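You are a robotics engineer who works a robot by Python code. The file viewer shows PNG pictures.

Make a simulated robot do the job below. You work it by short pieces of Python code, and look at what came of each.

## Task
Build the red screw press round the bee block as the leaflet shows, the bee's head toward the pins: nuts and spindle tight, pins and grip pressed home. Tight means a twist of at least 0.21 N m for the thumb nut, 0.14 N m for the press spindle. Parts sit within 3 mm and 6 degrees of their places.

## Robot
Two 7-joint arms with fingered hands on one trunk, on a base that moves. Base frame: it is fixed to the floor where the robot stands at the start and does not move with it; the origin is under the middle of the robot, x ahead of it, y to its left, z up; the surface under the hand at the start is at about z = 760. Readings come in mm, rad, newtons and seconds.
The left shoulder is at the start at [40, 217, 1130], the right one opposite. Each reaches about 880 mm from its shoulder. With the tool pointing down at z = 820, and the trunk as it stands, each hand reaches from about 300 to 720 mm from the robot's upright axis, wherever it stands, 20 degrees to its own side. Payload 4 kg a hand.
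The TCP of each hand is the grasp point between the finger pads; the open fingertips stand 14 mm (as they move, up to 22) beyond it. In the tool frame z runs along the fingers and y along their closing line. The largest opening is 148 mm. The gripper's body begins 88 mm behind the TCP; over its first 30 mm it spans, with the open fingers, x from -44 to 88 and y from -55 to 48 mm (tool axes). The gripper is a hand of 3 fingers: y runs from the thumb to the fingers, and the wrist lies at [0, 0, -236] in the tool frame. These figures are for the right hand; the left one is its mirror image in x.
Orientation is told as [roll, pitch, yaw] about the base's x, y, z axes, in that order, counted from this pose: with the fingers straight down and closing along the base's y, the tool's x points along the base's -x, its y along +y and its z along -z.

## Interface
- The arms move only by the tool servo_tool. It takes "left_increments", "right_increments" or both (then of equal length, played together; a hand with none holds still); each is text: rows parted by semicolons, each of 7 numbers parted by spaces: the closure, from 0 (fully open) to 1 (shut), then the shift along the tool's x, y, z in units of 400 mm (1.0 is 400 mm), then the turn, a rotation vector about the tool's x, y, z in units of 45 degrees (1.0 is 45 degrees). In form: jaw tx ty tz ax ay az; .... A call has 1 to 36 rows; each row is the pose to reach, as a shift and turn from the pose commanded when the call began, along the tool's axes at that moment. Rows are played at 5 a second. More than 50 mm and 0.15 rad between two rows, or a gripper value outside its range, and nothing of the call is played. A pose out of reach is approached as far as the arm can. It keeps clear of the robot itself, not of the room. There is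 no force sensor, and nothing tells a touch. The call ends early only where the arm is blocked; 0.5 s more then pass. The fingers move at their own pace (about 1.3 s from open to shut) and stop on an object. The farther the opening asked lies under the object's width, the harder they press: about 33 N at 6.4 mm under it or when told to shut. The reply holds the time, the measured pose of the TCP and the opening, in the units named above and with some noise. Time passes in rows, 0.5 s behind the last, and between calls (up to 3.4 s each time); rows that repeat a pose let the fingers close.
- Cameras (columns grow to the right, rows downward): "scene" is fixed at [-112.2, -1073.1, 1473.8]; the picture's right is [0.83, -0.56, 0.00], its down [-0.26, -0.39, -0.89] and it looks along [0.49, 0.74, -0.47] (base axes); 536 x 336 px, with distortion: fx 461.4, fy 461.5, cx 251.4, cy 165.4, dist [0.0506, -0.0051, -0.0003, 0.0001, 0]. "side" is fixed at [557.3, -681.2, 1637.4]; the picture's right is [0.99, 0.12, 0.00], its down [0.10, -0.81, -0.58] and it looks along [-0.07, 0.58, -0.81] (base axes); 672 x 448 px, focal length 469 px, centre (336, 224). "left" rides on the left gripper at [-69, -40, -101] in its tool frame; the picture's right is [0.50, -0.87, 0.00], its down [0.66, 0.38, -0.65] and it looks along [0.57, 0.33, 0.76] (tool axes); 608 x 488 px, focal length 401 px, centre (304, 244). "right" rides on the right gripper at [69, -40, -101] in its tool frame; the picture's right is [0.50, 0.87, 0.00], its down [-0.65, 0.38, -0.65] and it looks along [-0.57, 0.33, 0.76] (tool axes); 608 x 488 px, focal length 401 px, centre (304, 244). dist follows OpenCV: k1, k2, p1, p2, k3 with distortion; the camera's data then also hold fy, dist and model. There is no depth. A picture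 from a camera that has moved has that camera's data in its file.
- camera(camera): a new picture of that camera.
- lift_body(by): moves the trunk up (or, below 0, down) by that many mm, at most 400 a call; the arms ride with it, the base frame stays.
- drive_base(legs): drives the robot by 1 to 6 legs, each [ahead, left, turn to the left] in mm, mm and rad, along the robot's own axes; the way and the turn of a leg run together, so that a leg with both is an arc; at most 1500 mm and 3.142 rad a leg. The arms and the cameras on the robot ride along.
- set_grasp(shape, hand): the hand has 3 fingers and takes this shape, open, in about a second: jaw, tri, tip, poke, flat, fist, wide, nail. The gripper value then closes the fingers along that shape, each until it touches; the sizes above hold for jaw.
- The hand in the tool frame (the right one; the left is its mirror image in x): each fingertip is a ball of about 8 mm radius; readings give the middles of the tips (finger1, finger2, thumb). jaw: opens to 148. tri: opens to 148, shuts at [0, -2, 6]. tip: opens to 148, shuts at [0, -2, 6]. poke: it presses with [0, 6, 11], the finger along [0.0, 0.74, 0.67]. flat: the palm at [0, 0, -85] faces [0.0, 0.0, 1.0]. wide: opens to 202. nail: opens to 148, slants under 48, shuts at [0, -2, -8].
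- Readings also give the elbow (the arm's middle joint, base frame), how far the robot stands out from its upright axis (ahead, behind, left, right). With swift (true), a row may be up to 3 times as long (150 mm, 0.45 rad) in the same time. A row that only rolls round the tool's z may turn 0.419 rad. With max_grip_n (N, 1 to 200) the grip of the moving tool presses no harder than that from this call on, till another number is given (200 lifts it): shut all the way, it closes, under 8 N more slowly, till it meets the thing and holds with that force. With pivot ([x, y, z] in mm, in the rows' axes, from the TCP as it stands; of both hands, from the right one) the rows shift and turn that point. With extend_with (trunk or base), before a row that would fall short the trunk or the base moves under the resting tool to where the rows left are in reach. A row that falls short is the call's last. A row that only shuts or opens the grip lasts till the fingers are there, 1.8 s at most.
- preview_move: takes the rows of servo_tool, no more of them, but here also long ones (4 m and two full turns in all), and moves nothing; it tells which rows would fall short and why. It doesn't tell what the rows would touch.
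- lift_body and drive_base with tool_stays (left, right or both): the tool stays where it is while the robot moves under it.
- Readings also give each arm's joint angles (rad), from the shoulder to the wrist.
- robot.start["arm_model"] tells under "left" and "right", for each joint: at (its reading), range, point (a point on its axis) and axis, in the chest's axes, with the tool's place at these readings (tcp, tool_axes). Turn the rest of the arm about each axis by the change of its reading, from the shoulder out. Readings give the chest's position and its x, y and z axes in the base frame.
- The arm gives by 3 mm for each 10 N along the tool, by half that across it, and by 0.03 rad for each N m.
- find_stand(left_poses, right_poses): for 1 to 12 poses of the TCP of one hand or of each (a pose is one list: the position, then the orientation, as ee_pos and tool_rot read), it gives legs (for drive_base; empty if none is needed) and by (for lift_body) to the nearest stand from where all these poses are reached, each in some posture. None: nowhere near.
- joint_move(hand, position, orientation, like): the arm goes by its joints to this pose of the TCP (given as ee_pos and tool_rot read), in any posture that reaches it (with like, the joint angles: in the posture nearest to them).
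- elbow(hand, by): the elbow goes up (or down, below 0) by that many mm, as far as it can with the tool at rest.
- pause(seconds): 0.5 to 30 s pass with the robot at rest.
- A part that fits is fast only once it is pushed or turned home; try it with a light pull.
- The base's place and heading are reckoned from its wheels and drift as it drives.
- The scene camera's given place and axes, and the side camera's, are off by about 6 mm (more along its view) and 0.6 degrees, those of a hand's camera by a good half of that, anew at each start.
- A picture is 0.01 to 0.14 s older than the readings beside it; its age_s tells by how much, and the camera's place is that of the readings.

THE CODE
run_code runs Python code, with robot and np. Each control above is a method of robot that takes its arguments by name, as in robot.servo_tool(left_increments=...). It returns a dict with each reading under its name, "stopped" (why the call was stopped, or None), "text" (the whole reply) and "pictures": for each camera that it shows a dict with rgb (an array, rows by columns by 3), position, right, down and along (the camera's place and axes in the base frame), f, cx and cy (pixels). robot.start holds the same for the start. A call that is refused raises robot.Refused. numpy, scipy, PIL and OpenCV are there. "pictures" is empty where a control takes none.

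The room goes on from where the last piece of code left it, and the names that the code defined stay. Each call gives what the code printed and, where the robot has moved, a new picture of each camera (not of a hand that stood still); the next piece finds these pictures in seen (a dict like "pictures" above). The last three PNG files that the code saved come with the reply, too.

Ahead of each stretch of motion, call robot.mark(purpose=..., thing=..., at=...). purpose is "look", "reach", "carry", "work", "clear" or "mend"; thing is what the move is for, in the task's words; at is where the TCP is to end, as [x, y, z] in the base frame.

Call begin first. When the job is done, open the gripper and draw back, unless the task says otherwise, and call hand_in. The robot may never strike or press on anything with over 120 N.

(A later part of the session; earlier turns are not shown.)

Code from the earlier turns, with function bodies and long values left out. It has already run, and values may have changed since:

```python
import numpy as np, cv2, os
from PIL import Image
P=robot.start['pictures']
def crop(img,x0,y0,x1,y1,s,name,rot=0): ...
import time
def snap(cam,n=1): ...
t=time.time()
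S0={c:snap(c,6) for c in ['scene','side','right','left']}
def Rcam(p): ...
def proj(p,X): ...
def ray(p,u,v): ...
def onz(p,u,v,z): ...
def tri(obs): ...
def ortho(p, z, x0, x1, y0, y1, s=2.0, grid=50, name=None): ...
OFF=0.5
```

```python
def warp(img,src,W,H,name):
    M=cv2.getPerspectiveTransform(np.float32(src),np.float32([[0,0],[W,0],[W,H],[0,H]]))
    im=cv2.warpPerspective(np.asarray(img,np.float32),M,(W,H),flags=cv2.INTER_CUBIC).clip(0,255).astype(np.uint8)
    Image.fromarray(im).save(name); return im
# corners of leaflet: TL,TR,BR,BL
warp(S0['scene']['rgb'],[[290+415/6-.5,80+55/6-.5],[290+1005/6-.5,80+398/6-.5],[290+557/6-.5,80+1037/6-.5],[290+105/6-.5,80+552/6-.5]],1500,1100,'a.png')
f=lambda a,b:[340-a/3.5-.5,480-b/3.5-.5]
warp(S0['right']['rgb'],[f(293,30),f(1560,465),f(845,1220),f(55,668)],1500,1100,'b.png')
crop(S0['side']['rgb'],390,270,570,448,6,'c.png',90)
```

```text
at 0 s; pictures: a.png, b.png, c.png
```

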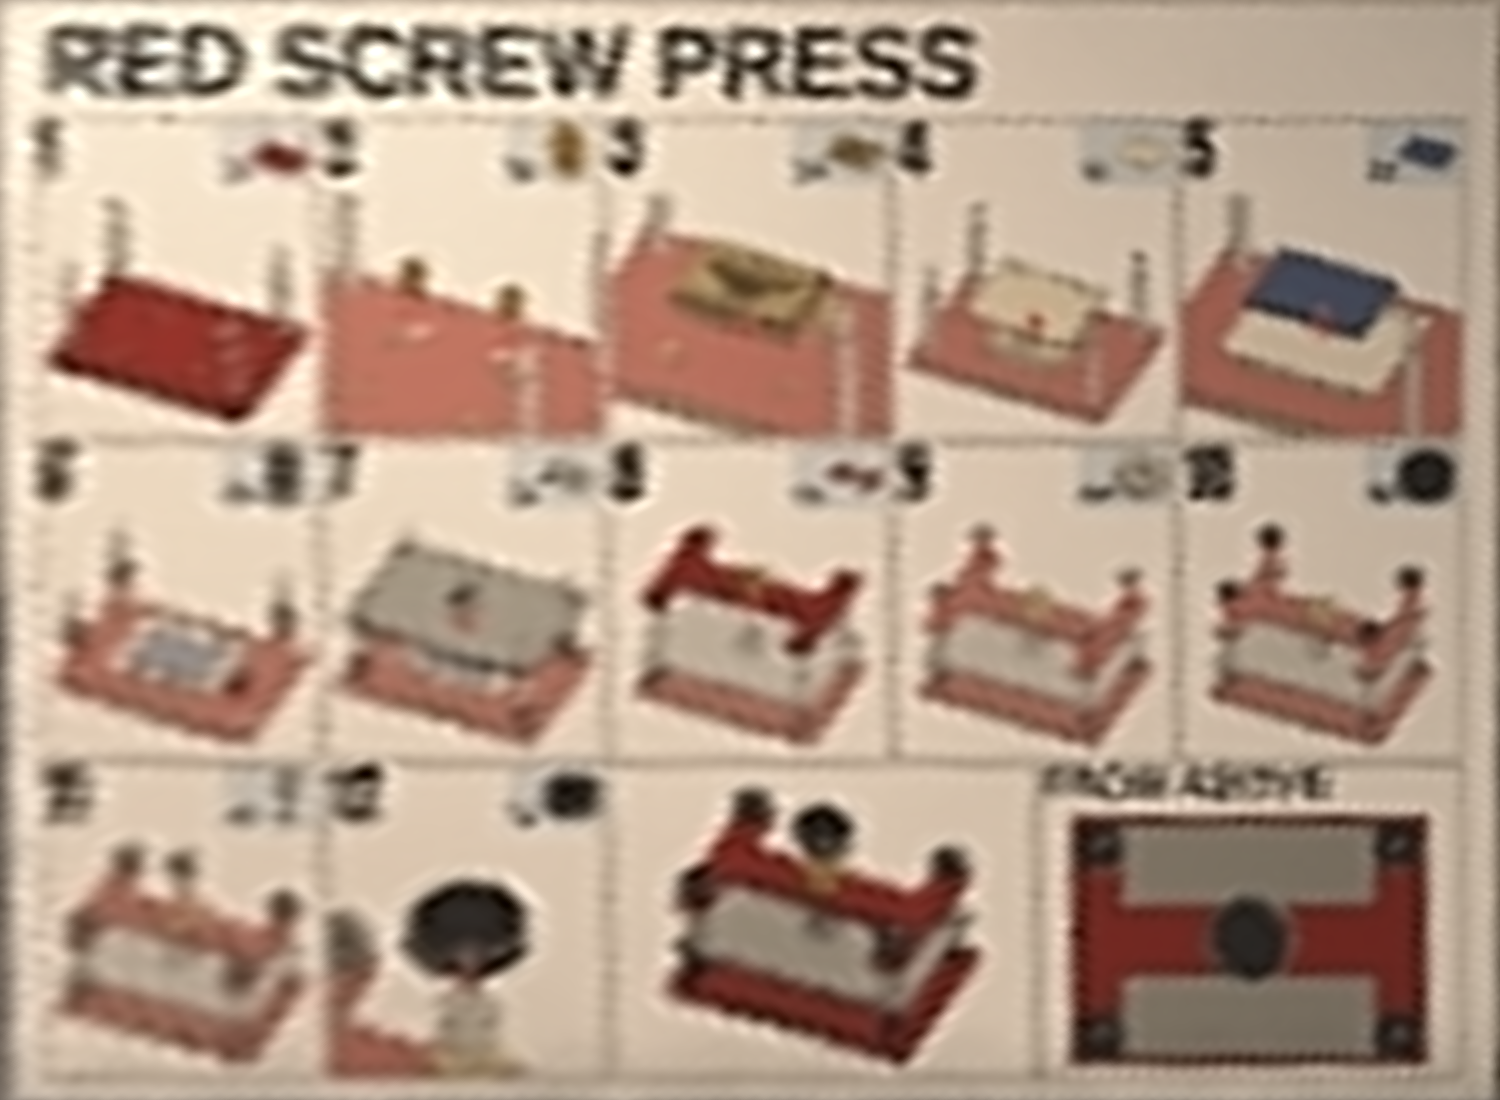

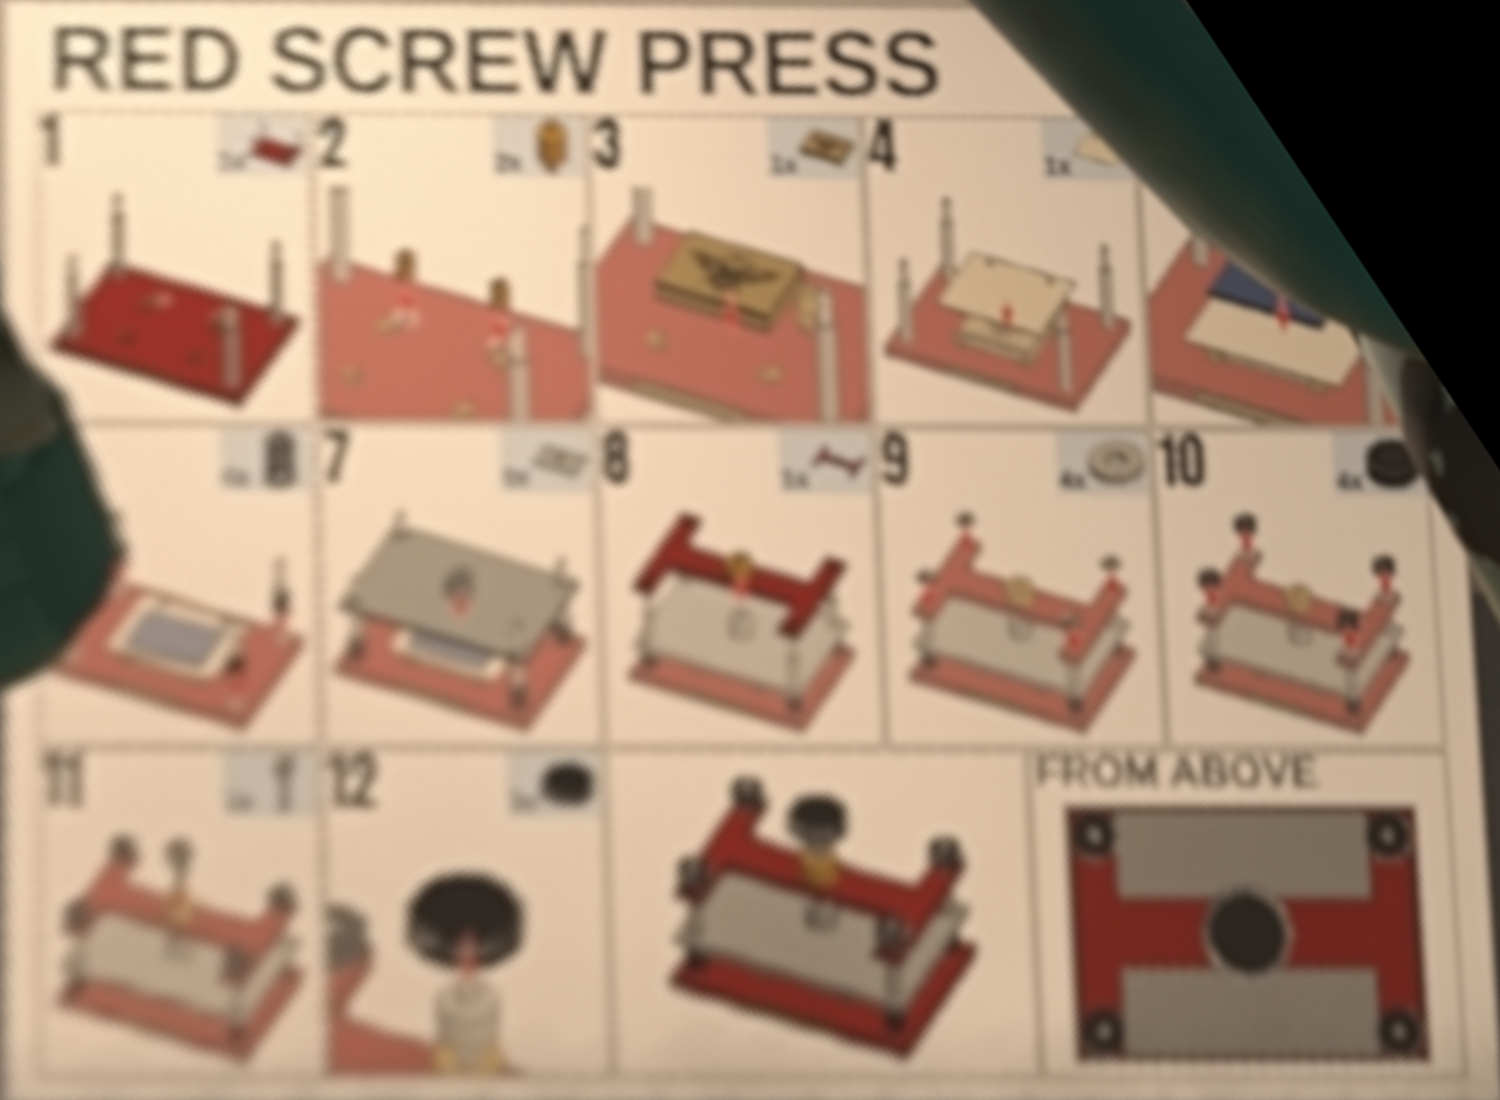

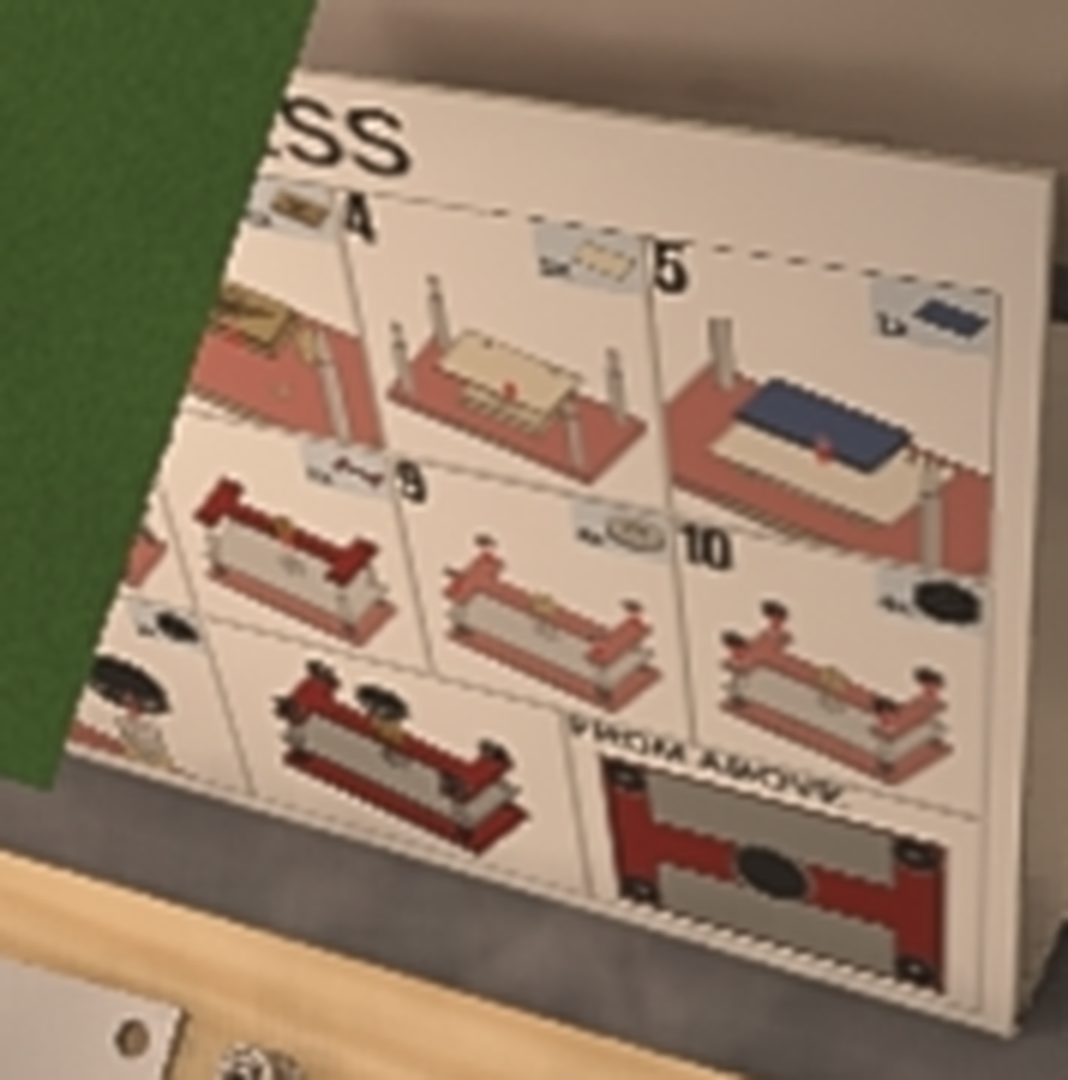

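```python
r=S0['left']['r']; print(r.keys()); print([a for a in dir(robot) if not a.startswith('_')])
for i in range(3):
    p=robot.camera(camera='left')['pictures']['left']; print(p['position'],p['along'],p['age_s'])
def zoom(p,x0,y0,x1,y1,s,name=None,pts=None,step=10,gain=1.0,gamma=1.0):
    img=np.asarray(p['rgb'] if isinstance(p,dict) else p,np.float32)
    img=(255*(np.clip(img*gain,0,255)/255)**gamma)
    W=int((x1-x0)*s);H=int((y1-y0)*s)
    # continuous coords: pixel (i,j) covers [j,j+1]
    M=np.array([[1/s,0,x0+0.5/s-0.5],[0,1/s,y0+0.5/s-0.5]])
    im=cv2.warpAffine(img,M,(W,H),flags=cv2.INTER_CUBIC|cv2.WARP_INVERSE_MAP).clip(0,255).astype(np.uint8)
    im=np.ascontiguousarray(im)
    if step:
      for x in range(int(np.ceil(x0/step)*step),int(x1),step):
        j=int((x-x0)*s); cv2.line(im,(j,0),(j,6),(0,255,255),1); cv2.putText(im,str(x),(j-10,18),0,0.35,(0,255,255),1)
      for y in range(int(np.ceil(y0/step)*step),int(y1),step):
        i=int((y-y0)*s); cv2.line(im,(0,i),(6,i),(0,255,255),1); cv2.putText(im,str(y),(8,i+4),0,0.35,(0,255,255),1)
    if pts is not None:
        for q in (pts.items() if isinstance(pts,dict) else [('',a) for a in pts]):
            n,(u,v)=q
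            if not np.isfinite(u+v) or abs(u)>5000 or abs(v)>5000: continue
            c=(int(round((u-x0)*s-.5)),int(round((v-y0)*s-.5)))
            if n: cv2.drawMarker(im,c,(0,255,0),cv2.MARKER_CROSS,9,1); cv2.putText(im,n,(c[0]+6,c[1]-6),0,0.4,(0,255,0),1)
            else: cv2.circle(im,c,1,(0,255,0),-1)
    if name: Image.fromarray(im).save(name)
    return im
def blob(p,u,v,r=2.5,sign=-1,it=6):
    g=np.asarray(p['rgb'],np.float32).mean(2)
    for _ in range(it):
        xs=np.arange(-r,r+.01,0.25); X,Y=np.meshgrid(xs,xs); m=X*X+Y*Y<=r*r
        a=cv2.remap(g,(X+u-.5).astype(np.float32),(Y+v-.5).astype(np.float32),cv2.INTER_CUBIC)*sign
        lo=np.percentile(a[m],40); w=np.clip(a-lo,0,None)*m
        u+=(w*X).sum()/w.sum(); v+=(w*Y).sum()/w.sum()
    return float(u),float(v)
# coordinates read from the enlarged pictures
sd=lambda a,b:(170+a/3.5,90+b/3.5); rt=lambda a,b:(100+a/2.6,b/2.6); sc=lambda a,b:(140+a/5.5,120+b/5.5); lf=lambda a,b:(a/2.3,b/2.3)
O={'side':{},'right':{},'scene':{},'left':{}}
for n,q in dict(W1=(560,403),W2=(520,485),PA=(695,416),PB=(865,462),PC=(793,706),PD=(607,651),YA=(835,143),YB=(987,182),YC=(925,366),YD=(762,319),YN=(881,234),N1=(472,880),N2=(563,258),N3=(731,185),N4=(769,115),S1=(620,829),S2=(283,885),C1=(699,106),C2=(668,168)).items():
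    O['side'][n]=blob(S0['side'],*sd(*q),r=3.2 if n[0]=='P' else 2.0)
for n,q in dict(W1=(968,498),W2=(894,416),PA=(861,603),PB=(714,708),PC=(496,553),PD=(640,419),YA=(1067,828),YB=(927,897),YC=(779,788),YD=(924,701),YN=(933,827),N1=(424,165),N2=(1154,569),N3=(1099,739),S1=(427,351),C2=(1169,705)).items():
    O['right'][n]=blob(S0['right'],*rt(*q),r=5 if n[0]=='P' else 3.0)
for n,q in dict(W1=(437,349),W2=(477,413),PA=(568,313),PB=(756,277),PC=(906,437),PD=(703,482),YC=(727,202),YD=(547,231),N1=(796,669),S1=(874,572),C1=(298,128),C2=(326,173)).items():
    O['scene'][n]=blob(S0['scene'],*sc(*q),r=2.6 if n[0]=='P' else 1.5)
for n,q in dict(N2=(571,123),N4=(31,20),C2=(286,98)).items():
    O['left'][n]=blob(S0['left'],*lf(*q),r=6)
O['side'].update(B_NR=sd(46,918),B_FR=sd(733,1190),B_FL=sd(1046,168),B_NL=sd(557,43),F1=sd(438,631),F2=sd(521,739),F3=sd(436,793),F4=sd(355,684),CN2=sd(548,163),CF2=sd(671,194),RN2=sd(307,528),RF2=sd(531,599),RF1=sd(651,337),S3=sd(736,367),S4=sd(545,131))
O['right'].update(B_FR=rt(27,295),B_FL=rt(917,925),F1=rt(771,244),F2=rt(586,286),F3=rt(560,158),F4=rt(760,110),CF2=rt(1139,690),S3=rt(891,656))
O['scene'].update(B_NR=sc(398,955),B_FR=sc(1266,738),B_NL=sc(77,149),CN2=sc(195,213),CF2=sc(349,189),CN1=sc(158,129),S2=sc(620,787),S3=sc(561,275),S4=sc(156,204))
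O['left'].update(B_NL=lf(245,414),CN2=lf(438,276),CF2=lf(329,55),CN1=lf(214,341),S4=lf(383,321))
zoom(S0['side'],170,90,490,440,4,'a.png',O['side'])
zoom(S0['right'],100,0,608,370,3,'b.png',O['right'])
zoom(S0['scene'],140,120,380,300,6,'c.png',O['scene']);
```

```text
dict_keys(['stopped', 'text', 'taken', 'pictures'])
['Refused', 'start']
[ 520.   -13.  1188.1] [-0.568   0.3276 -0.755 ] 0.05
[ 520.   -13.  1188.1] [-0.568   0.3276 -0.755 ] 0.05
[ 520.   -13.  1188.1] [-0.568   0.3276 -0.755 ] 0.05
at 0 s; pictures: a.png, b.png, c.png
```

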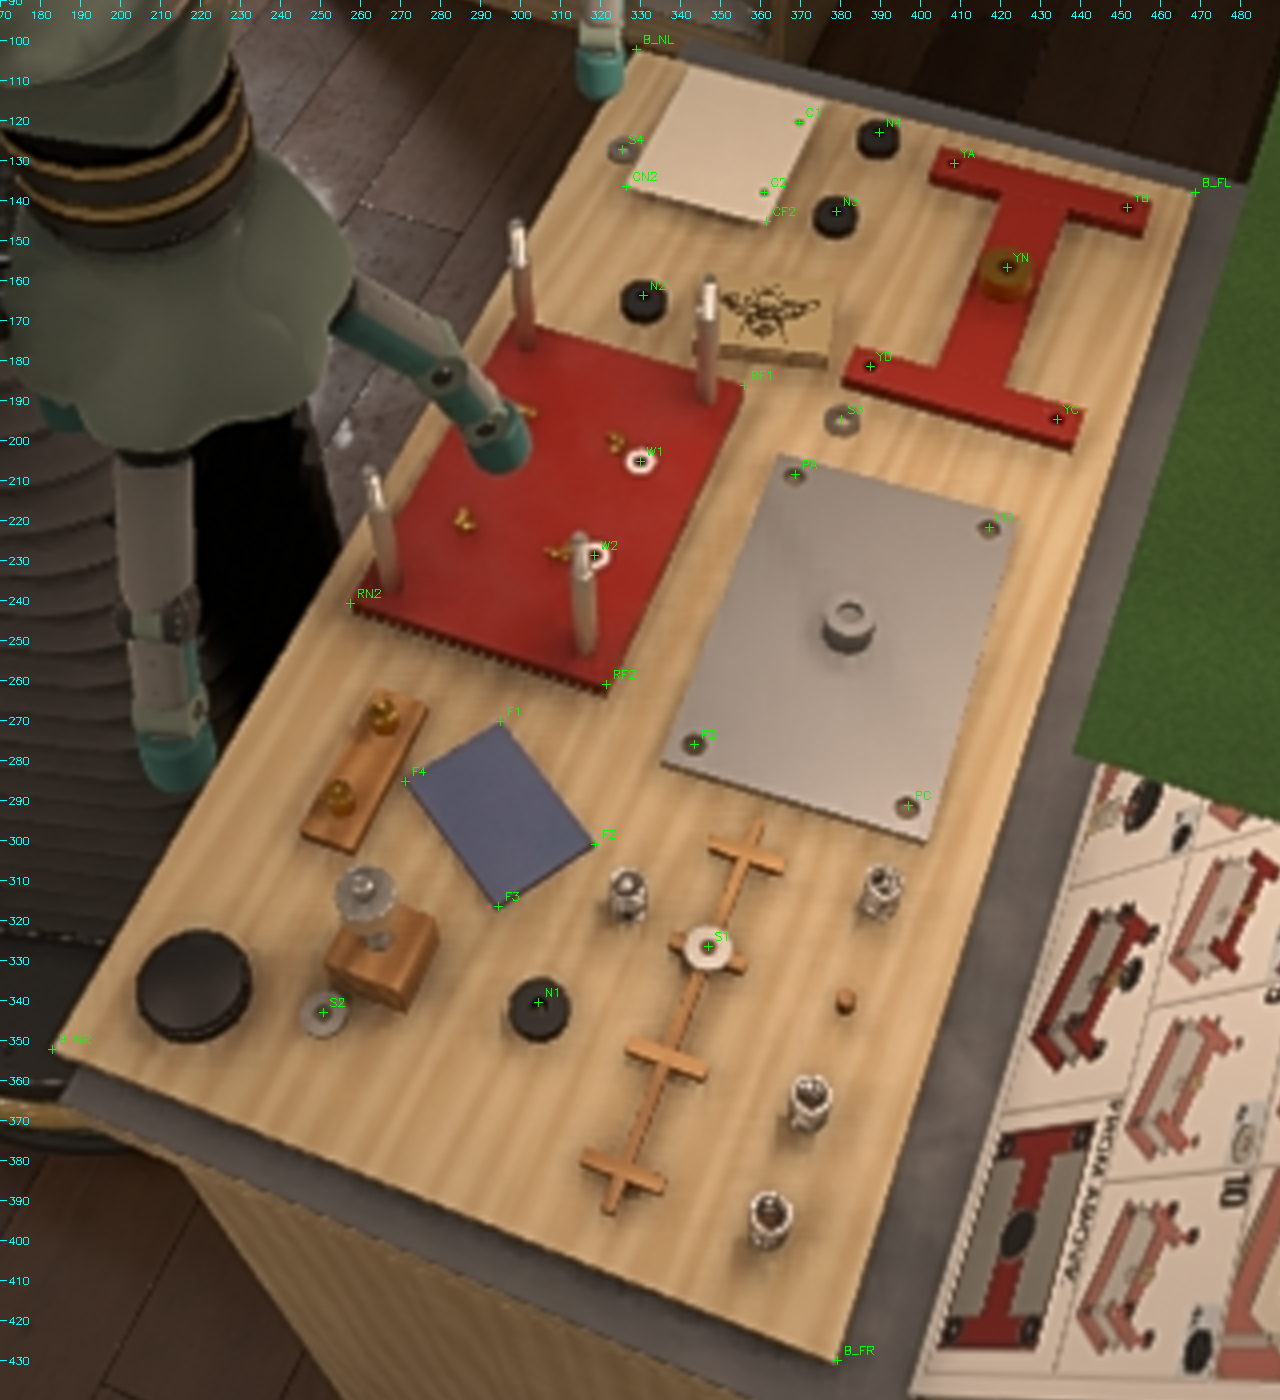

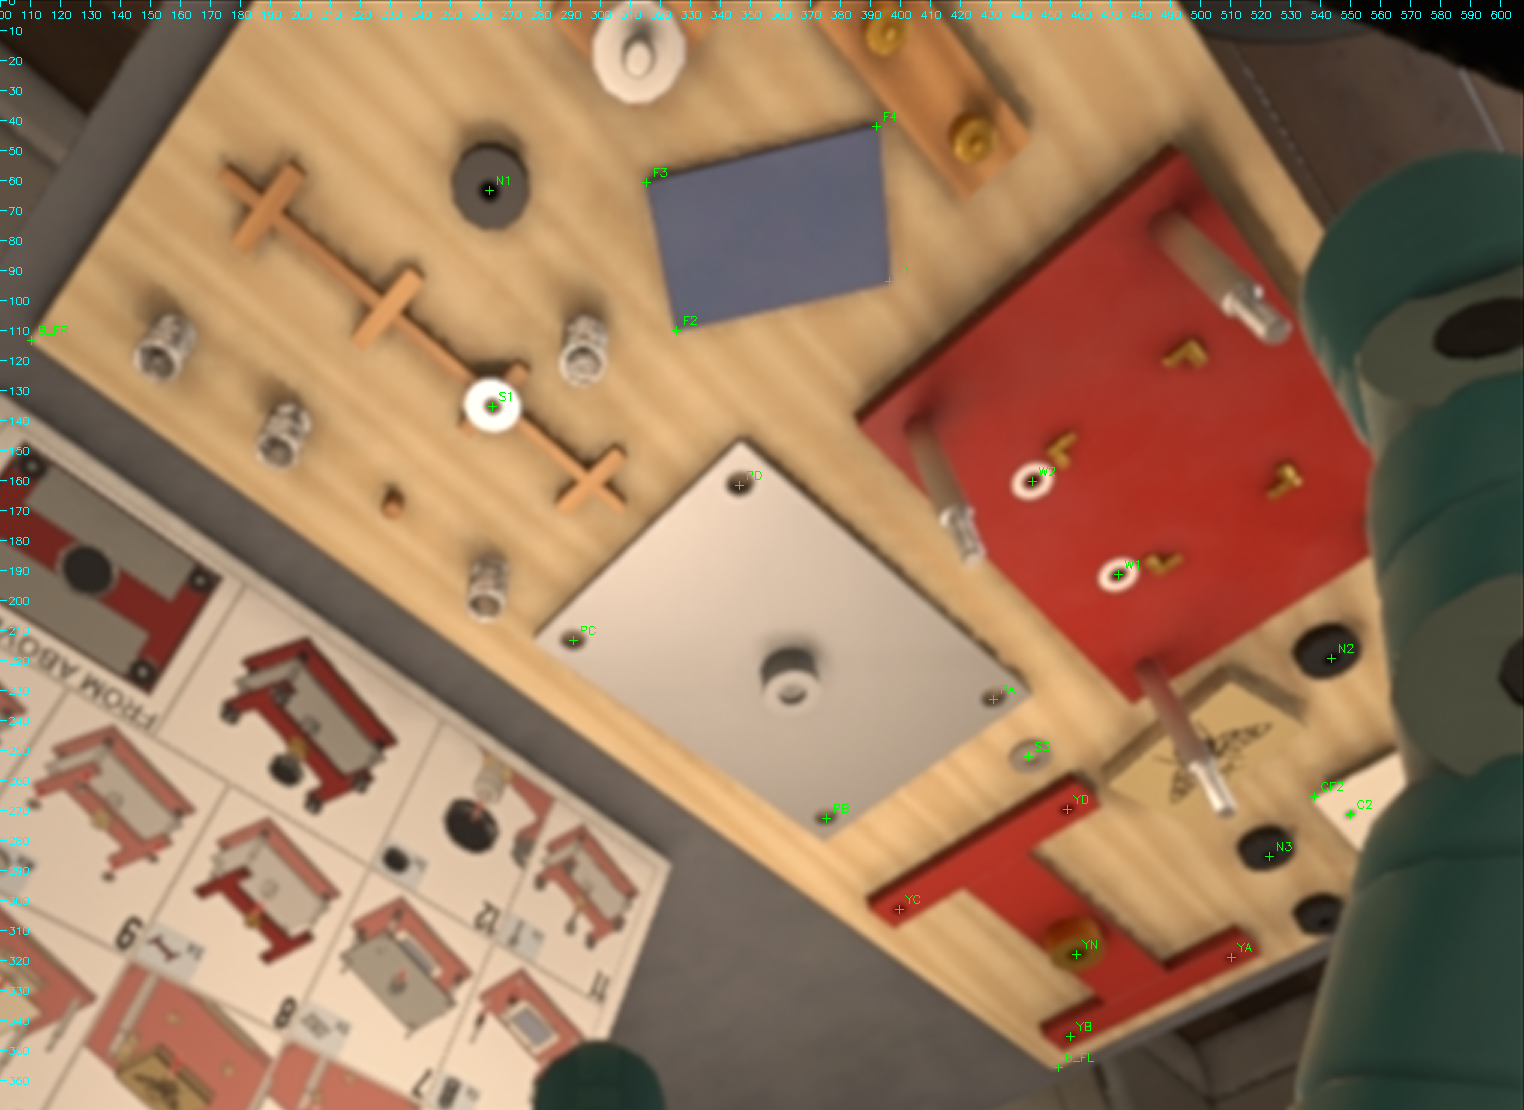

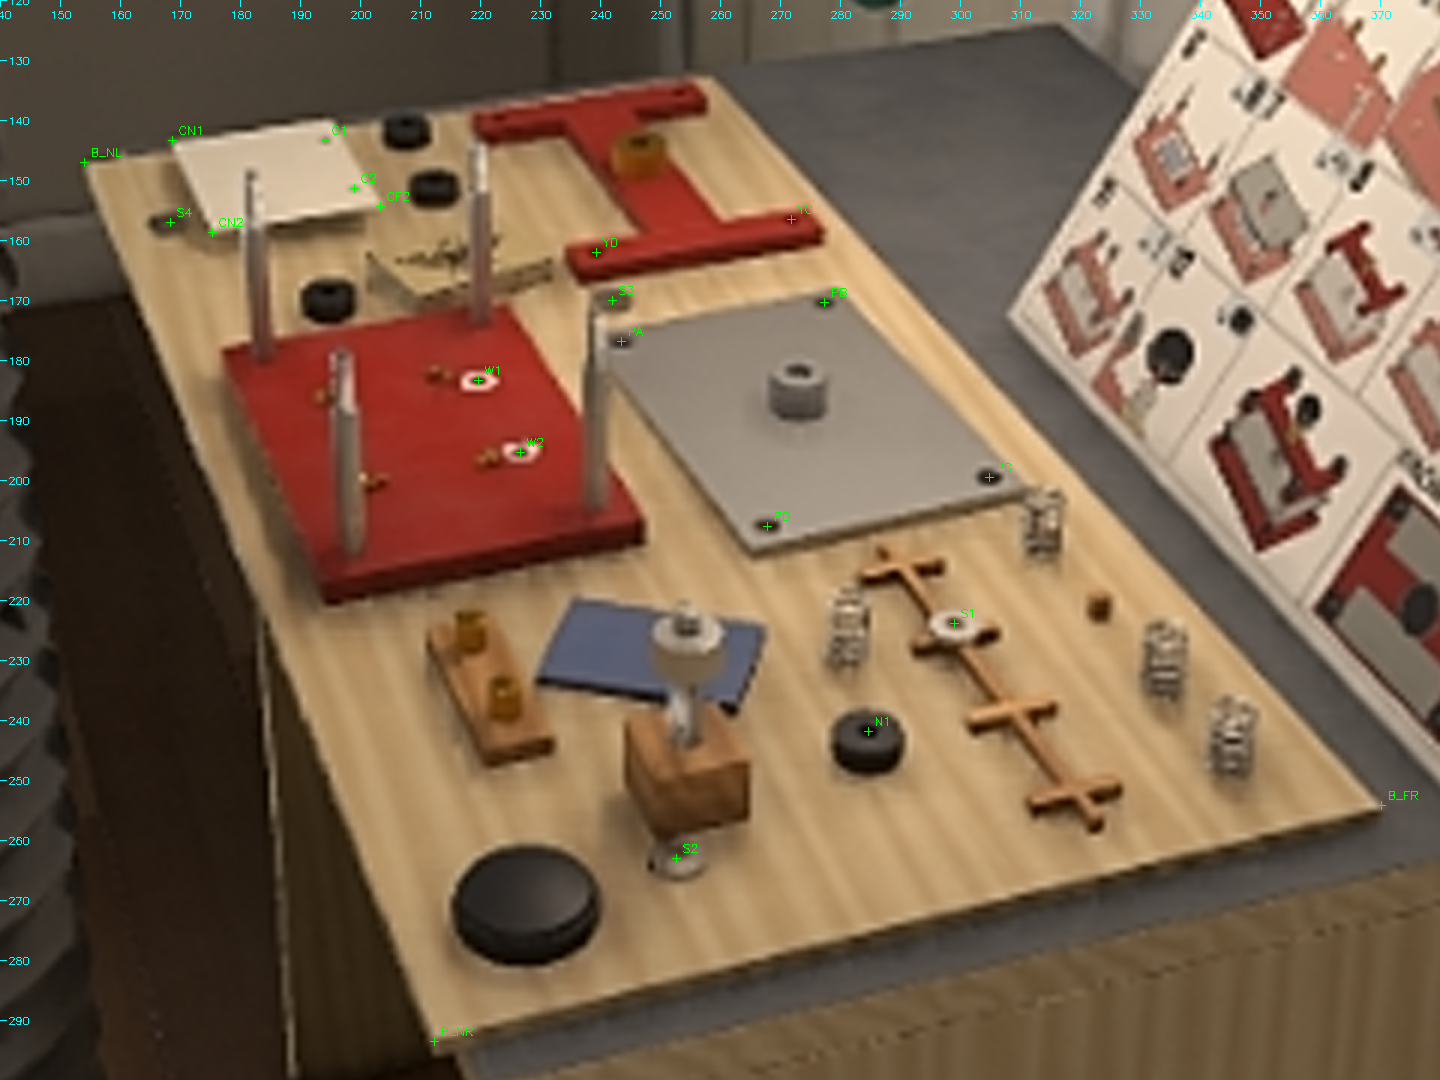

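```python
from scipy.optimize import least_squares
from scipy.spatial.transform import Rotation as Rot
np.set_printoptions(precision=2,suppress=True,linewidth=160)
CAL={c:np.zeros(6) for c in ['scene','side','left','right']}
for c in S0: S0[c]['cam']=c
def cor(p,d=None,e=None):
    d=CAL[p['cam']] if d is None else d
    if e is None: e=p.get('e',None)
    if e is not None: d=d+e
    q=dict(p); R=Rcam(p); q['position']=p['position']+d[:3]@R
    R2=Rot.from_rotvec(d[3:]/1000).as_matrix()@R
    q['right'],q['down'],q['along']=R2; return q
PICS=[(S0[c],O[c]) for c in ['scene','side','right','left']]
LM={}
def BA(pics,samez=(),fixz={},verbose=True,extra=None,sp=0.3,sr=1.0):
    names=sorted({n for p,o in pics for n in o if sum(n in o2 for _,o2 in pics)>=2})
    X0=np.array([LM[n] if n in LM else tri([(cor(p),*o[n][:2]) for p,o in pics if n in o])[0] for n in names])
    cams=['scene','side','left','right']; hp=[i for i,(p,o) in enumerate(pics) if p['cam'] in('left','right')]
    x0=np.r_[np.concatenate([CAL[c] for c in cams]),np.zeros(6*len(hp)),X0.ravel()]
    idx={n:i for i,n in enumerate(names)}
    pre=[]
    for p,o in pics:
        ns=[n for n in o if n in idx]
        pre.append((ns,[idx[n] for n in ns],np.array([o[n][:2] for n in ns]).reshape(-1,2),np.array([o[n][2] if len(o[n])>2 else 0.45 for n in ns])))
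    def un(x):
        return {c:x[6*i:6*i+6] for i,c in enumerate(cams)},{j:x[24+6*i:30+6*i] for i,j in enumerate(hp)},x[24+6*len(hp):].reshape(-1,3)
    def f(x):
        C,E,X=un(x);r=[]
        for j,(p,o) in enumerate(pics):
            ns,ii,uv,sg=pre[j]
            if len(ns): r.append(((proj(cor(p,C[p['cam']],E.get(j,np.zeros(6))),X[ii])-uv)/sg[:,None]).ravel())
        for c in cams:
            k=1 if c in('scene','side') else 0.55
            r.append(C[c]/(np.array([4,4,7,7,7,7])*k))
        for j in hp: r.append(E[j]/np.array([sp,sp,sp,sr,sr,sr]))
        for g in samez:
            z=np.array([X[idx[n],2] for n in g if n in idx])
            if len(z): r.append((z-z.mean())/0.15)
        for n,(z,s) in fixz.items():
            if n in idx: r.append([(X[idx[n],2]-z)/s])
        if extra: r.append(extra(C,{n:X[i] for n,i in idx.items()}))
        return np.concatenate(r)
    s=least_squares(f,x0,loss='soft_l1',f_scale=2.0,x_scale=1.0,max_nfev=40)
    C,E,X=un(s.x)
    for c in cams: CAL[c]=C[c].copy()
    for j in hp: pics[j][0]['e']=E[j].copy()
    for n in names: LM[n]=X[idx[n]].copy()
    if verbose:
        cov=np.linalg.pinv(s.jac.T@s.jac); sd_=np.sqrt(np.diag(cov))
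        for i,c in enumerate(cams): print(c,CAL[c],'+-',sd_[6*i:6*i+6])
        for j,(p,o) in enumerate(pics):
            ns,ii,uv,sg=pre[j]
            if not len(ns): continue
            e=proj(cor(p),X[ii])-uv
            print(j,p['cam'],len(ns),'rms %.2f'%np.sqrt((e**2).mean()),p.get('e',''),[(n,np.round(a,1).tolist()) for n,a,g in zip(ns,e,sg) if np.abs(a).max()>2.5*g])
    return names
SZ=[['B_NR','B_FR','B_FL','B_NL'],['PA','PB','PC','PD'],['YA','YB','YC','YD'],['W1','W2','RN2','RF2','RF1'],['N1','N2','N3','N4'],['S2','S3','S4'],['F1','F2','F3','F4'],['C1','C2','CN1','CN2','CF2']]
names=BA(PICS,SZ)
for n in names: print(n,LM[n])
```

```text
scene [-1.22 -1.1   0.28  4.52  0.35  6.02] +- [3.08 3.03 5.4  2.24 2.51 2.94]
side [-0.27  3.55 -2.25  4.91 -0.71  0.86] +- [2.99 3.13 3.83 2.97 3.06 2.8 ]
left [-0.08  0.35 -4.19  0.36  0.18  3.81] +- [2.06 1.92 2.9  3.5  3.54 3.66]
right [ 0.84 -0.6   2.73 -1.04  0.59 -1.06] +- [1.82 1.82 2.44 2.68 2.69 2.5 ]
0 scene 21 rms 0.17  []
1 side 31 rms 0.21  []
2 right 24 rms 0.21 [ 0.02 -0.01  0.02 -0.07  0.04 -0.07] []
3 left 8 rms 0.13 [-0.    0.01 -0.02  0.02  0.01  0.23] []
B_FL [791.14 235.99 770.84]
B_FR [ 610.84 -501.94  770.86]
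B_NL [414.83 326.57 770.86]
B_NR [ 232.67 -409.78  770.86]
C1 [532.59 250.99 786.4 ]
C2 [515.68 183.5  786.42]
CF2 [518.61 156.96 786.39]
CN1 [455.44 294.8  786.41]
CN2 [427.04 179.39 786.4 ]
F1 [ 413.8  -211.29  774.97]
F2 [ 472.85 -274.58  774.96]
F3 [ 430.03 -314.26  774.97]
F4 [ 371.37 -251.16  774.97]
N1 [ 459.32 -364.5   783.68]
N2 [450.29  89.62 783.67]
N3 [562.31 175.77 783.68]
N4 [585.62 250.25 783.68]
PA [554.07 -34.25 779.96]
PB [665.29 -57.4  779.96]
PC [ 628.28 -236.93  779.95]
PD [ 516.78 -214.42  779.96]
S1 [ 535.73 -325.92  784.13]
S2 [ 357.02 -378.22  775.23]
S3 [577.77  12.54 775.24]
S4 [419.92 223.14 775.24]
W1 [465.62 -40.55 787.46]
W2 [ 448.89 -108.33  787.46]
YA [635.62 227.35 784.59]
YB [745.82 200.43 784.59]
YC [701.72  22.23 784.58]
YD [591.24  49.26 784.58]
YN [669.09 125.58 799.4 ]
at 0 s; pictures: none, as the robot has not moved
```

```python
C0={c:cor(S0[c]) for c in S0}
sd=lambda a,b:(C0['side'],170+a/4,90+b/4); rt=lambda a,b:(C0['right'],100+a/3,b/3); sc=lambda a,b:(C0['scene'],140+a/6,120+b/6); lf=lambda a,b:(C0['left'],a/2.3,b/2.3)
T={'postFL':[sd(710,279),rt(1226,808),sc(480,140)],'postFR':[sd(581,537),rt(974,557),sc(598,303)],'postNR':[sd(371,470),rt(1278,329),sc(342,353)],'postNL':[sd(517,224),sc(252,175),lf(765,302)],
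'shNR':[sd(379,508),rt(1243,305),sc(346,411)],'shFR':[sd(583,572),rt(958,520),sc(597,352)],
'pin1':[sd(384,708),rt(974,141),sc(471,613)],'pin2':[sd(340,789),rt(888,35),sc(505,681)],
'spin':[sd(362,884),rt(638,62),sc(685,609)],'collar':[sd(364,892),rt(638,55),sc(688,631)],'grip':[sd(193,981),sc(526,890)],
'spr1':[sd(628,886),rt(583,364),sc(849,598)],'spr2':[sd(885,883),rt(485,604),sc(1046,492)],'spr3':[sd(811,1093),rt(279,451),sc(1166,630)],'spr4':[sd(771,1209),rt(156,363),sc(1235,708)],
'boss':[sd(849,613),rt(791,692),sc(799,372)],'peg':[sd(846,998),rt(393,508),sc(1099,598)]}
for n,o in T.items(): print(n,*tri(o))
zoom(S0['side'],335,150,390,190,16,'a.png',step=5)
zoom(S0['right'],455,210,545,280,12,'b.png',step=5)
zoom(S0['scene'],200,205,290,290,12,'c.png',step=5);
```

```text
postFL [497.09   7.91 890.36] [array([-0.3,  0.2]), array([-0.4,  1.4]), array([-0.3,  0.3])]
postFR [ 453.25 -170.13  893.17] [array([-0.5, -0.1]), array([-1. ,  1.5]), array([-0.3,  0.3])]
postNR [ 342.95 -140.85  889.22] [array([-0.3,  0.3]), array([-0.1,  1.3]), array([-0.1,  0.1])]
postNL [387.57  37.16 889.49] [array([0.1, 0. ]), array([-0.2, -0.1]), array([ 0.2, -0.6])]
shNR [ 344.13 -139.9   859.81] [array([ 0.2, -0.8]), array([-1.2, -1.3]), array([ 0., -0.])]
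shFR [ 453.11 -171.26  868.18] [array([-0.7, -1.2]), array([-1.5,  0.9]), array([0.2, 0.6])]
pin1 [ 355.88 -224.62  798.91] [array([-0.4,  0.3]), array([0.6, 1.1]), array([0.2, 0.1])]
pin2 [ 344.25 -271.9   797.92] [array([-0. ,  0.1]), array([ 0.4, -0. ]), array([ 0.1, -0. ])]
spin [ 381.07 -348.43  863.57] [array([ 0.1, -0.4]), array([ 0.2, -0.7]), array([0.3, 0.1])]
collar [ 381.25 -348.53  853.87] [array([ 0.4, -0. ]), array([-0.2, -0.8]), array([-0.1, -0.1])]
grip [ 293.47 -373.15  784.58] [array([-0.2, -0.4]), array([0.3, 0.2])]
spr1 [ 494.   -305.97  800.96] [array([-0.1, -0.6]), array([-0.3, -0.2]), array([0.2, 0.2])]
spr2 [ 616.52 -289.57  801.97] [array([-0.3, -0.7]), array([-0.7,  0.5]), array([0. , 0.4])]
spr3 [ 589.66 -396.66  801.34] [array([ 0. , -0.3]), array([-0.5,  0.1]), array([-0.1,  0.2])]
spr4 [ 576.55 -450.81  801.61] [array([0.1, 0.2]), array([ 0.1, -0.1]), array([-0.1, -0.1])]
boss [ 589.59 -137.64  800.4 ] [array([-0.1,  0.1]), array([0.1, 0.3]), array([-0.,  0.])]
peg [ 603.21 -342.5   781.17] [array([-0.1, -0.1]), array([-0.1,  0.2]), array([0. , 0.1])]
at 0 s; pictures: a.png, b.png, c.png
```

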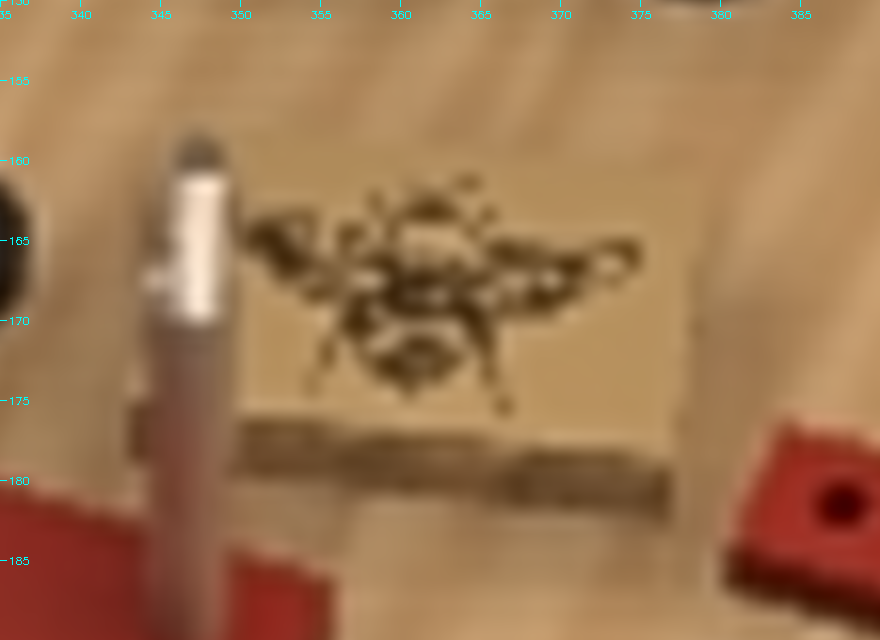

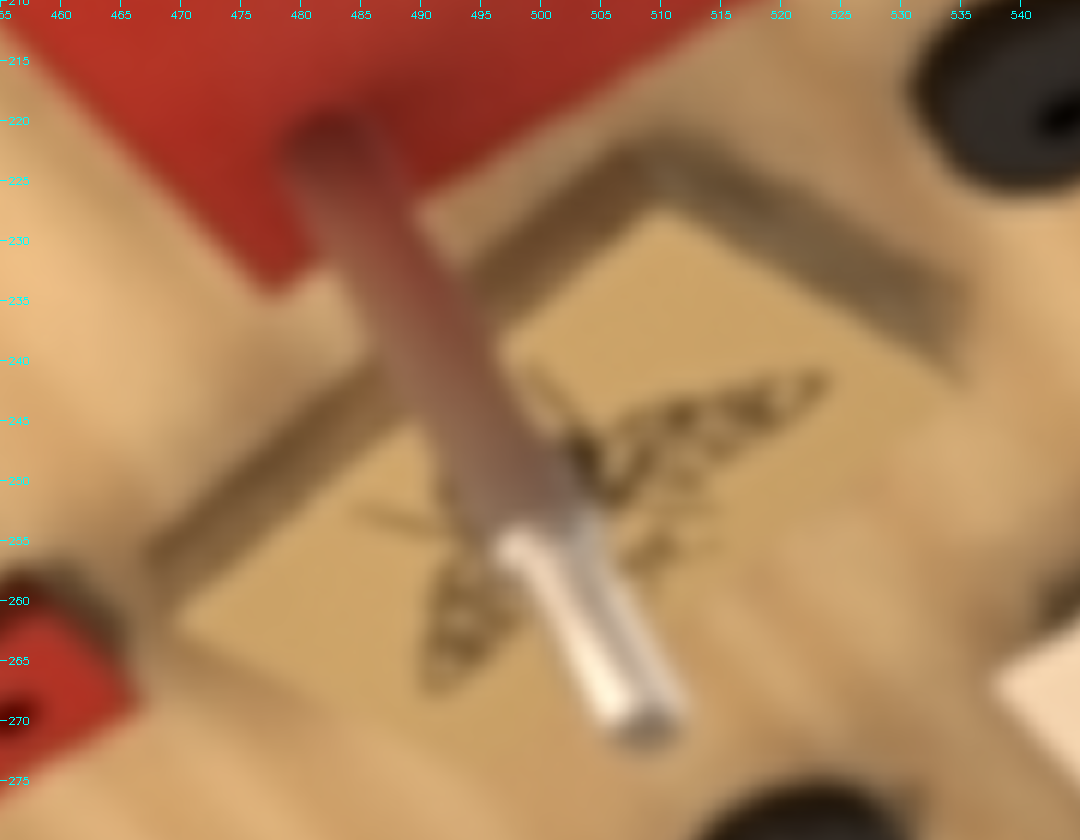

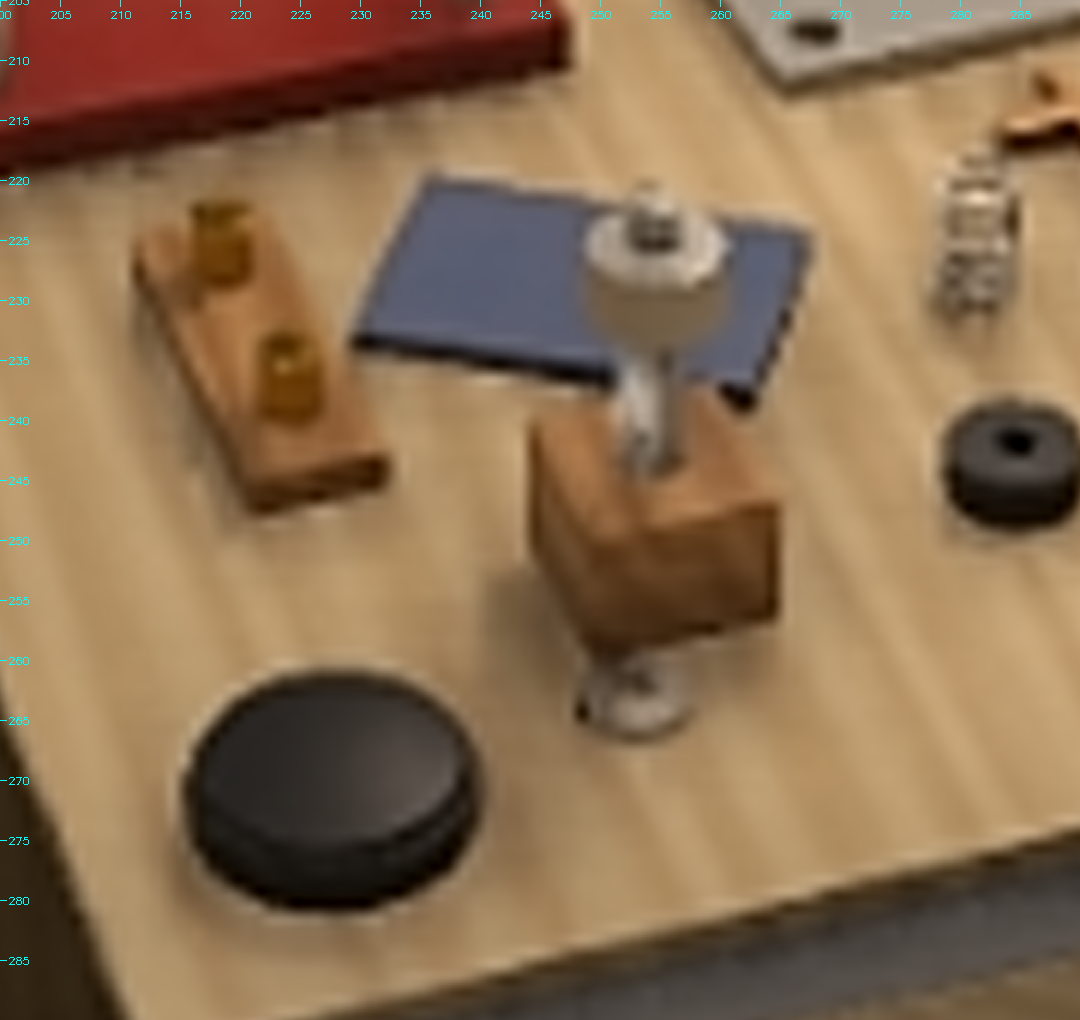

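```python
R0=np.diag([-1.,1,-1])
def Rof(rpy): return Rot.from_euler('xyz',rpy).as_matrix()@R0
def Ryaw(deg,roll=0,pitch=0): return Rof([roll,pitch,np.radians(deg)])
def rpyof(R): return Rot.from_matrix(R@R0).as_euler('xyz')
def yawof(R): return np.degrees(rpyof(R)[2])
CMD={'left':dict(p=np.array([451.5,28.6,1087.6]),R=Ryaw(0),g=0.),'right':dict(p=np.array([383.,-355,1155.1]),R=Ryaw(0),g=0.)}
LAST=robot.start; LOG=[]
def rows_of(h,poses):
    c=CMD[h]; out=[]; prev=np.zeros(3)
    for p,R,g in poses:
        t=c['R'].T@(np.asarray(p)-c['p'])/400
        rv=Rot.from_matrix(c['R'].T@R).as_rotvec()
        n=np.linalg.norm(rv)
        if n>1e-6:
            alts=[rv*(1+k*2*np.pi/n) for k in(-1,0,1)]; rv=min(alts,key=lambda a:np.linalg.norm(a-prev))
        prev=rv
        out.append(' '.join('%.6f'%a for a in [g,*t,*(rv/(np.pi/4))]))
    return '; '.join(out)
def ease(n,a=0.3):
    t=np.linspace(0,1,2001); v=np.minimum(1,np.minimum(t/a,(1-t)/a)); v=np.sin(v*np.pi/2)
    s=np.r_[0,np.cumsum((v[1:]+v[:-1])/2)]; s/=s[-1]
    return np.interp(np.arange(1,n+1)/n,t,s)
def path(h,pts,yaw=None,R=None,g=None,v=36,w=0.125,n=None,rad=25,turn=(0,1),gw=(0,1),dyaw=None):
    """flowing path through corner points pts; turn/gw: the share of the way in which it turns / changes the grip"""
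    c=CMD[h]; P=[c['p']]+[np.asarray(q,float) for q in pts]; D=[P[0]]
    for i in range(1,len(P)-1):
        a,b,d=P[i-1],P[i],P[i+1]; la=np.linalg.norm(b-a); lb=np.linalg.norm(d-b); r=min(rad,la*0.5,lb*0.5)
        if r<1e-6: continue
        s=b+(a-b)*r/la; e=b+(d-b)*r/lb
        D+=[(1-t)**2*s+2*t*(1-t)*b+t*t*e for t in np.linspace(0,1,15)]
    D.append(P[-1]); D=np.array(D); L=np.r_[0,np.cumsum(np.linalg.norm(np.diff(D,axis=0),axis=1)+1e-9)]
    if dyaw is not None: rv=np.array([0,0,np.radians(dyaw)])
    else:
        if R is None: R=c['R'] if yaw is None else Rot.from_euler('z',np.radians(yaw-yawof(c['R']))).as_matrix()@c['R']
        rv=Rot.from_matrix(R@c['R'].T).as_rotvec()
    g=c['g'] if g is None else g
    def mk(n):
        out=[]
        for s in ease(n):
            k=np.clip((s-turn[0])/(turn[1]-turn[0]),0,1); kg=np.clip((s-gw[0])/(gw[1]-gw[0]),0,1)
            out.append((np.array([np.interp(s*L[-1],L,D[:,i]) for i in range(3)]),Rot.from_rotvec(rv*k).as_matrix()@c['R'],c['g']+(g-c['g'])*kg))
        return out
    if n: return mk(n)
    for n in range(1,120):
        o=mk(n); q=[(c['p'],c['R'],0)]+o
        if all(np.linalg.norm(a[0]-b[0])<=v and Rot.from_matrix(a[1].T@b[1]).magnitude()<=w for a,b in zip(q,q[1:])): return o
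def show(r,hs=('left','right')):
    for h in hs:
        c=CMD[h]; p=np.array(r[h+'_ee_pos']); Rm=Rof(r[h+'_tool_rot'])
        print(h,'pos',p,'err',p-c['p'],'yaw %.1f'%yawof(Rm),'rot err mrad',Rot.from_matrix(Rm@c['R'].T).as_rotvec()*1000,'width',r[h+'_grip_width'],'tips',r[h+'_fingertips'],'q',r[h+'_joint angles'])
    if r['stopped']: print('STOPPED',r['stopped'],r['text'])
def go(left=None,right=None,quiet=False,**kw):
    global LAST
    d={h:list(p) for h,p in (('left',left),('right',right)) if p is not None}
    n=max(len(p) for p in d.values())
    for h in d: d[h]+=[d[h][-1]]*(n-len(d[h]))
    for i in range(0,n,36):
        r=robot.servo_tool(**{h+'_increments':rows_of(h,d[h][i:i+36]) for h in d},**kw)
        for h in d:
            p,R,g=d[h][i:i+36][-1]; CMD[h]=dict(p=np.array(p,float),R=R,g=g)
        LAST=r; LOG.append((r,{h:dict(CMD[h]) for h in CMD}))
        if r['stopped']: break
    if not quiet or r['stopped']: show(r,list(d))
    return r
def prev(left=None,right=None):
    d={h:list(p) for h,p in (('left',left),('right',right)) if p is not None}
    n=max(len(p) for p in d.values())
    for h in d: d[h]+=[d[h][-1]]*(n-len(d[h]))
    r=robot.preview_move(**{h+'_increments':rows_of(h,d[h]) for h in d}); print(r['text']); return r
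G=lambda w:float(np.clip(1-w/148,0,1))
sd=lambda a,b:(C0['side'],335+a/16,150+b/16); rt=lambda a,b:(C0['right'],455+a/12,210+b/12)
print(tri([sd(673,456),rt(172,625)]),tri([sd(128,404),rt(660,205)]))
print(onz(C0['right'],455+965/12,210+380/12,785),onz(C0['side'],335+705/16,150+165/16,785))
pr=path('right',[[356,-224.6,900]],yaw=-44,g=G(40))
pl=path('left',[[535,215,985]],yaw=92,g=G(110))
print(len(pr),len(pl))
prev(left=pl,right=pr)
prev(right=pr+[(np.array([356,-224.6,795]),Ryaw(-44),.7),(np.array([465,-40,900]),Ryaw(-44),.7),(np.array([465,-40,800]),Ryaw(-44),.7)]);
```

```text
(array([565.83,  52.78, 787.64]), [array([-0., -0.]), array([-0.1, -0. ])]) (array([484.11,  53.93, 786.52]), [array([-0. , -0.1]), array([-0.1, -0.1])])
[485.25 111.94 785.  ] [566.5  114.21 785.  ]
11 17
right hand would fall short: row 9, 10, 11, 12, 13, 14, 15, 16, 17 (row 9: joint 2, 7 at its end (1 is at the shoulder); short by 21.0 mm and 0.052 rad; another posture of the arm reaches the last pose; with extend_with the robot looks for a place from which the rows are in reach)
left fingertips at the last pose, as now bent (base frame): [[490.0, 285.0, 980.0], [495.0, 143.0, 980.0], [616.0, 218.0, 980.0]]
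right fingertips at the last pose, as now bent (base frame): [[333.0, -144.0, 895.0], [435.0, -243.0, 895.0], [299.0, -282.0, 895.0]]
right hand would fall short: row 9, 10, 11, 12, 13, 14 (row 9: joint 2, 7 at its end (1 is at the shoulder); short by 21.0 mm and 0.052 rad; the last pose is in reach with the trunk moved by 50.0 mm; with extend_with the robot looks for a place from which the rows are in reach)
right fingertips at the last pose, as now bent (base frame): [[443.0, 40.0, 795.0], [545.0, -58.0, 795.0], [408.0, -97.0, 795.0]]
at 0 s; pictures: scene, side
```

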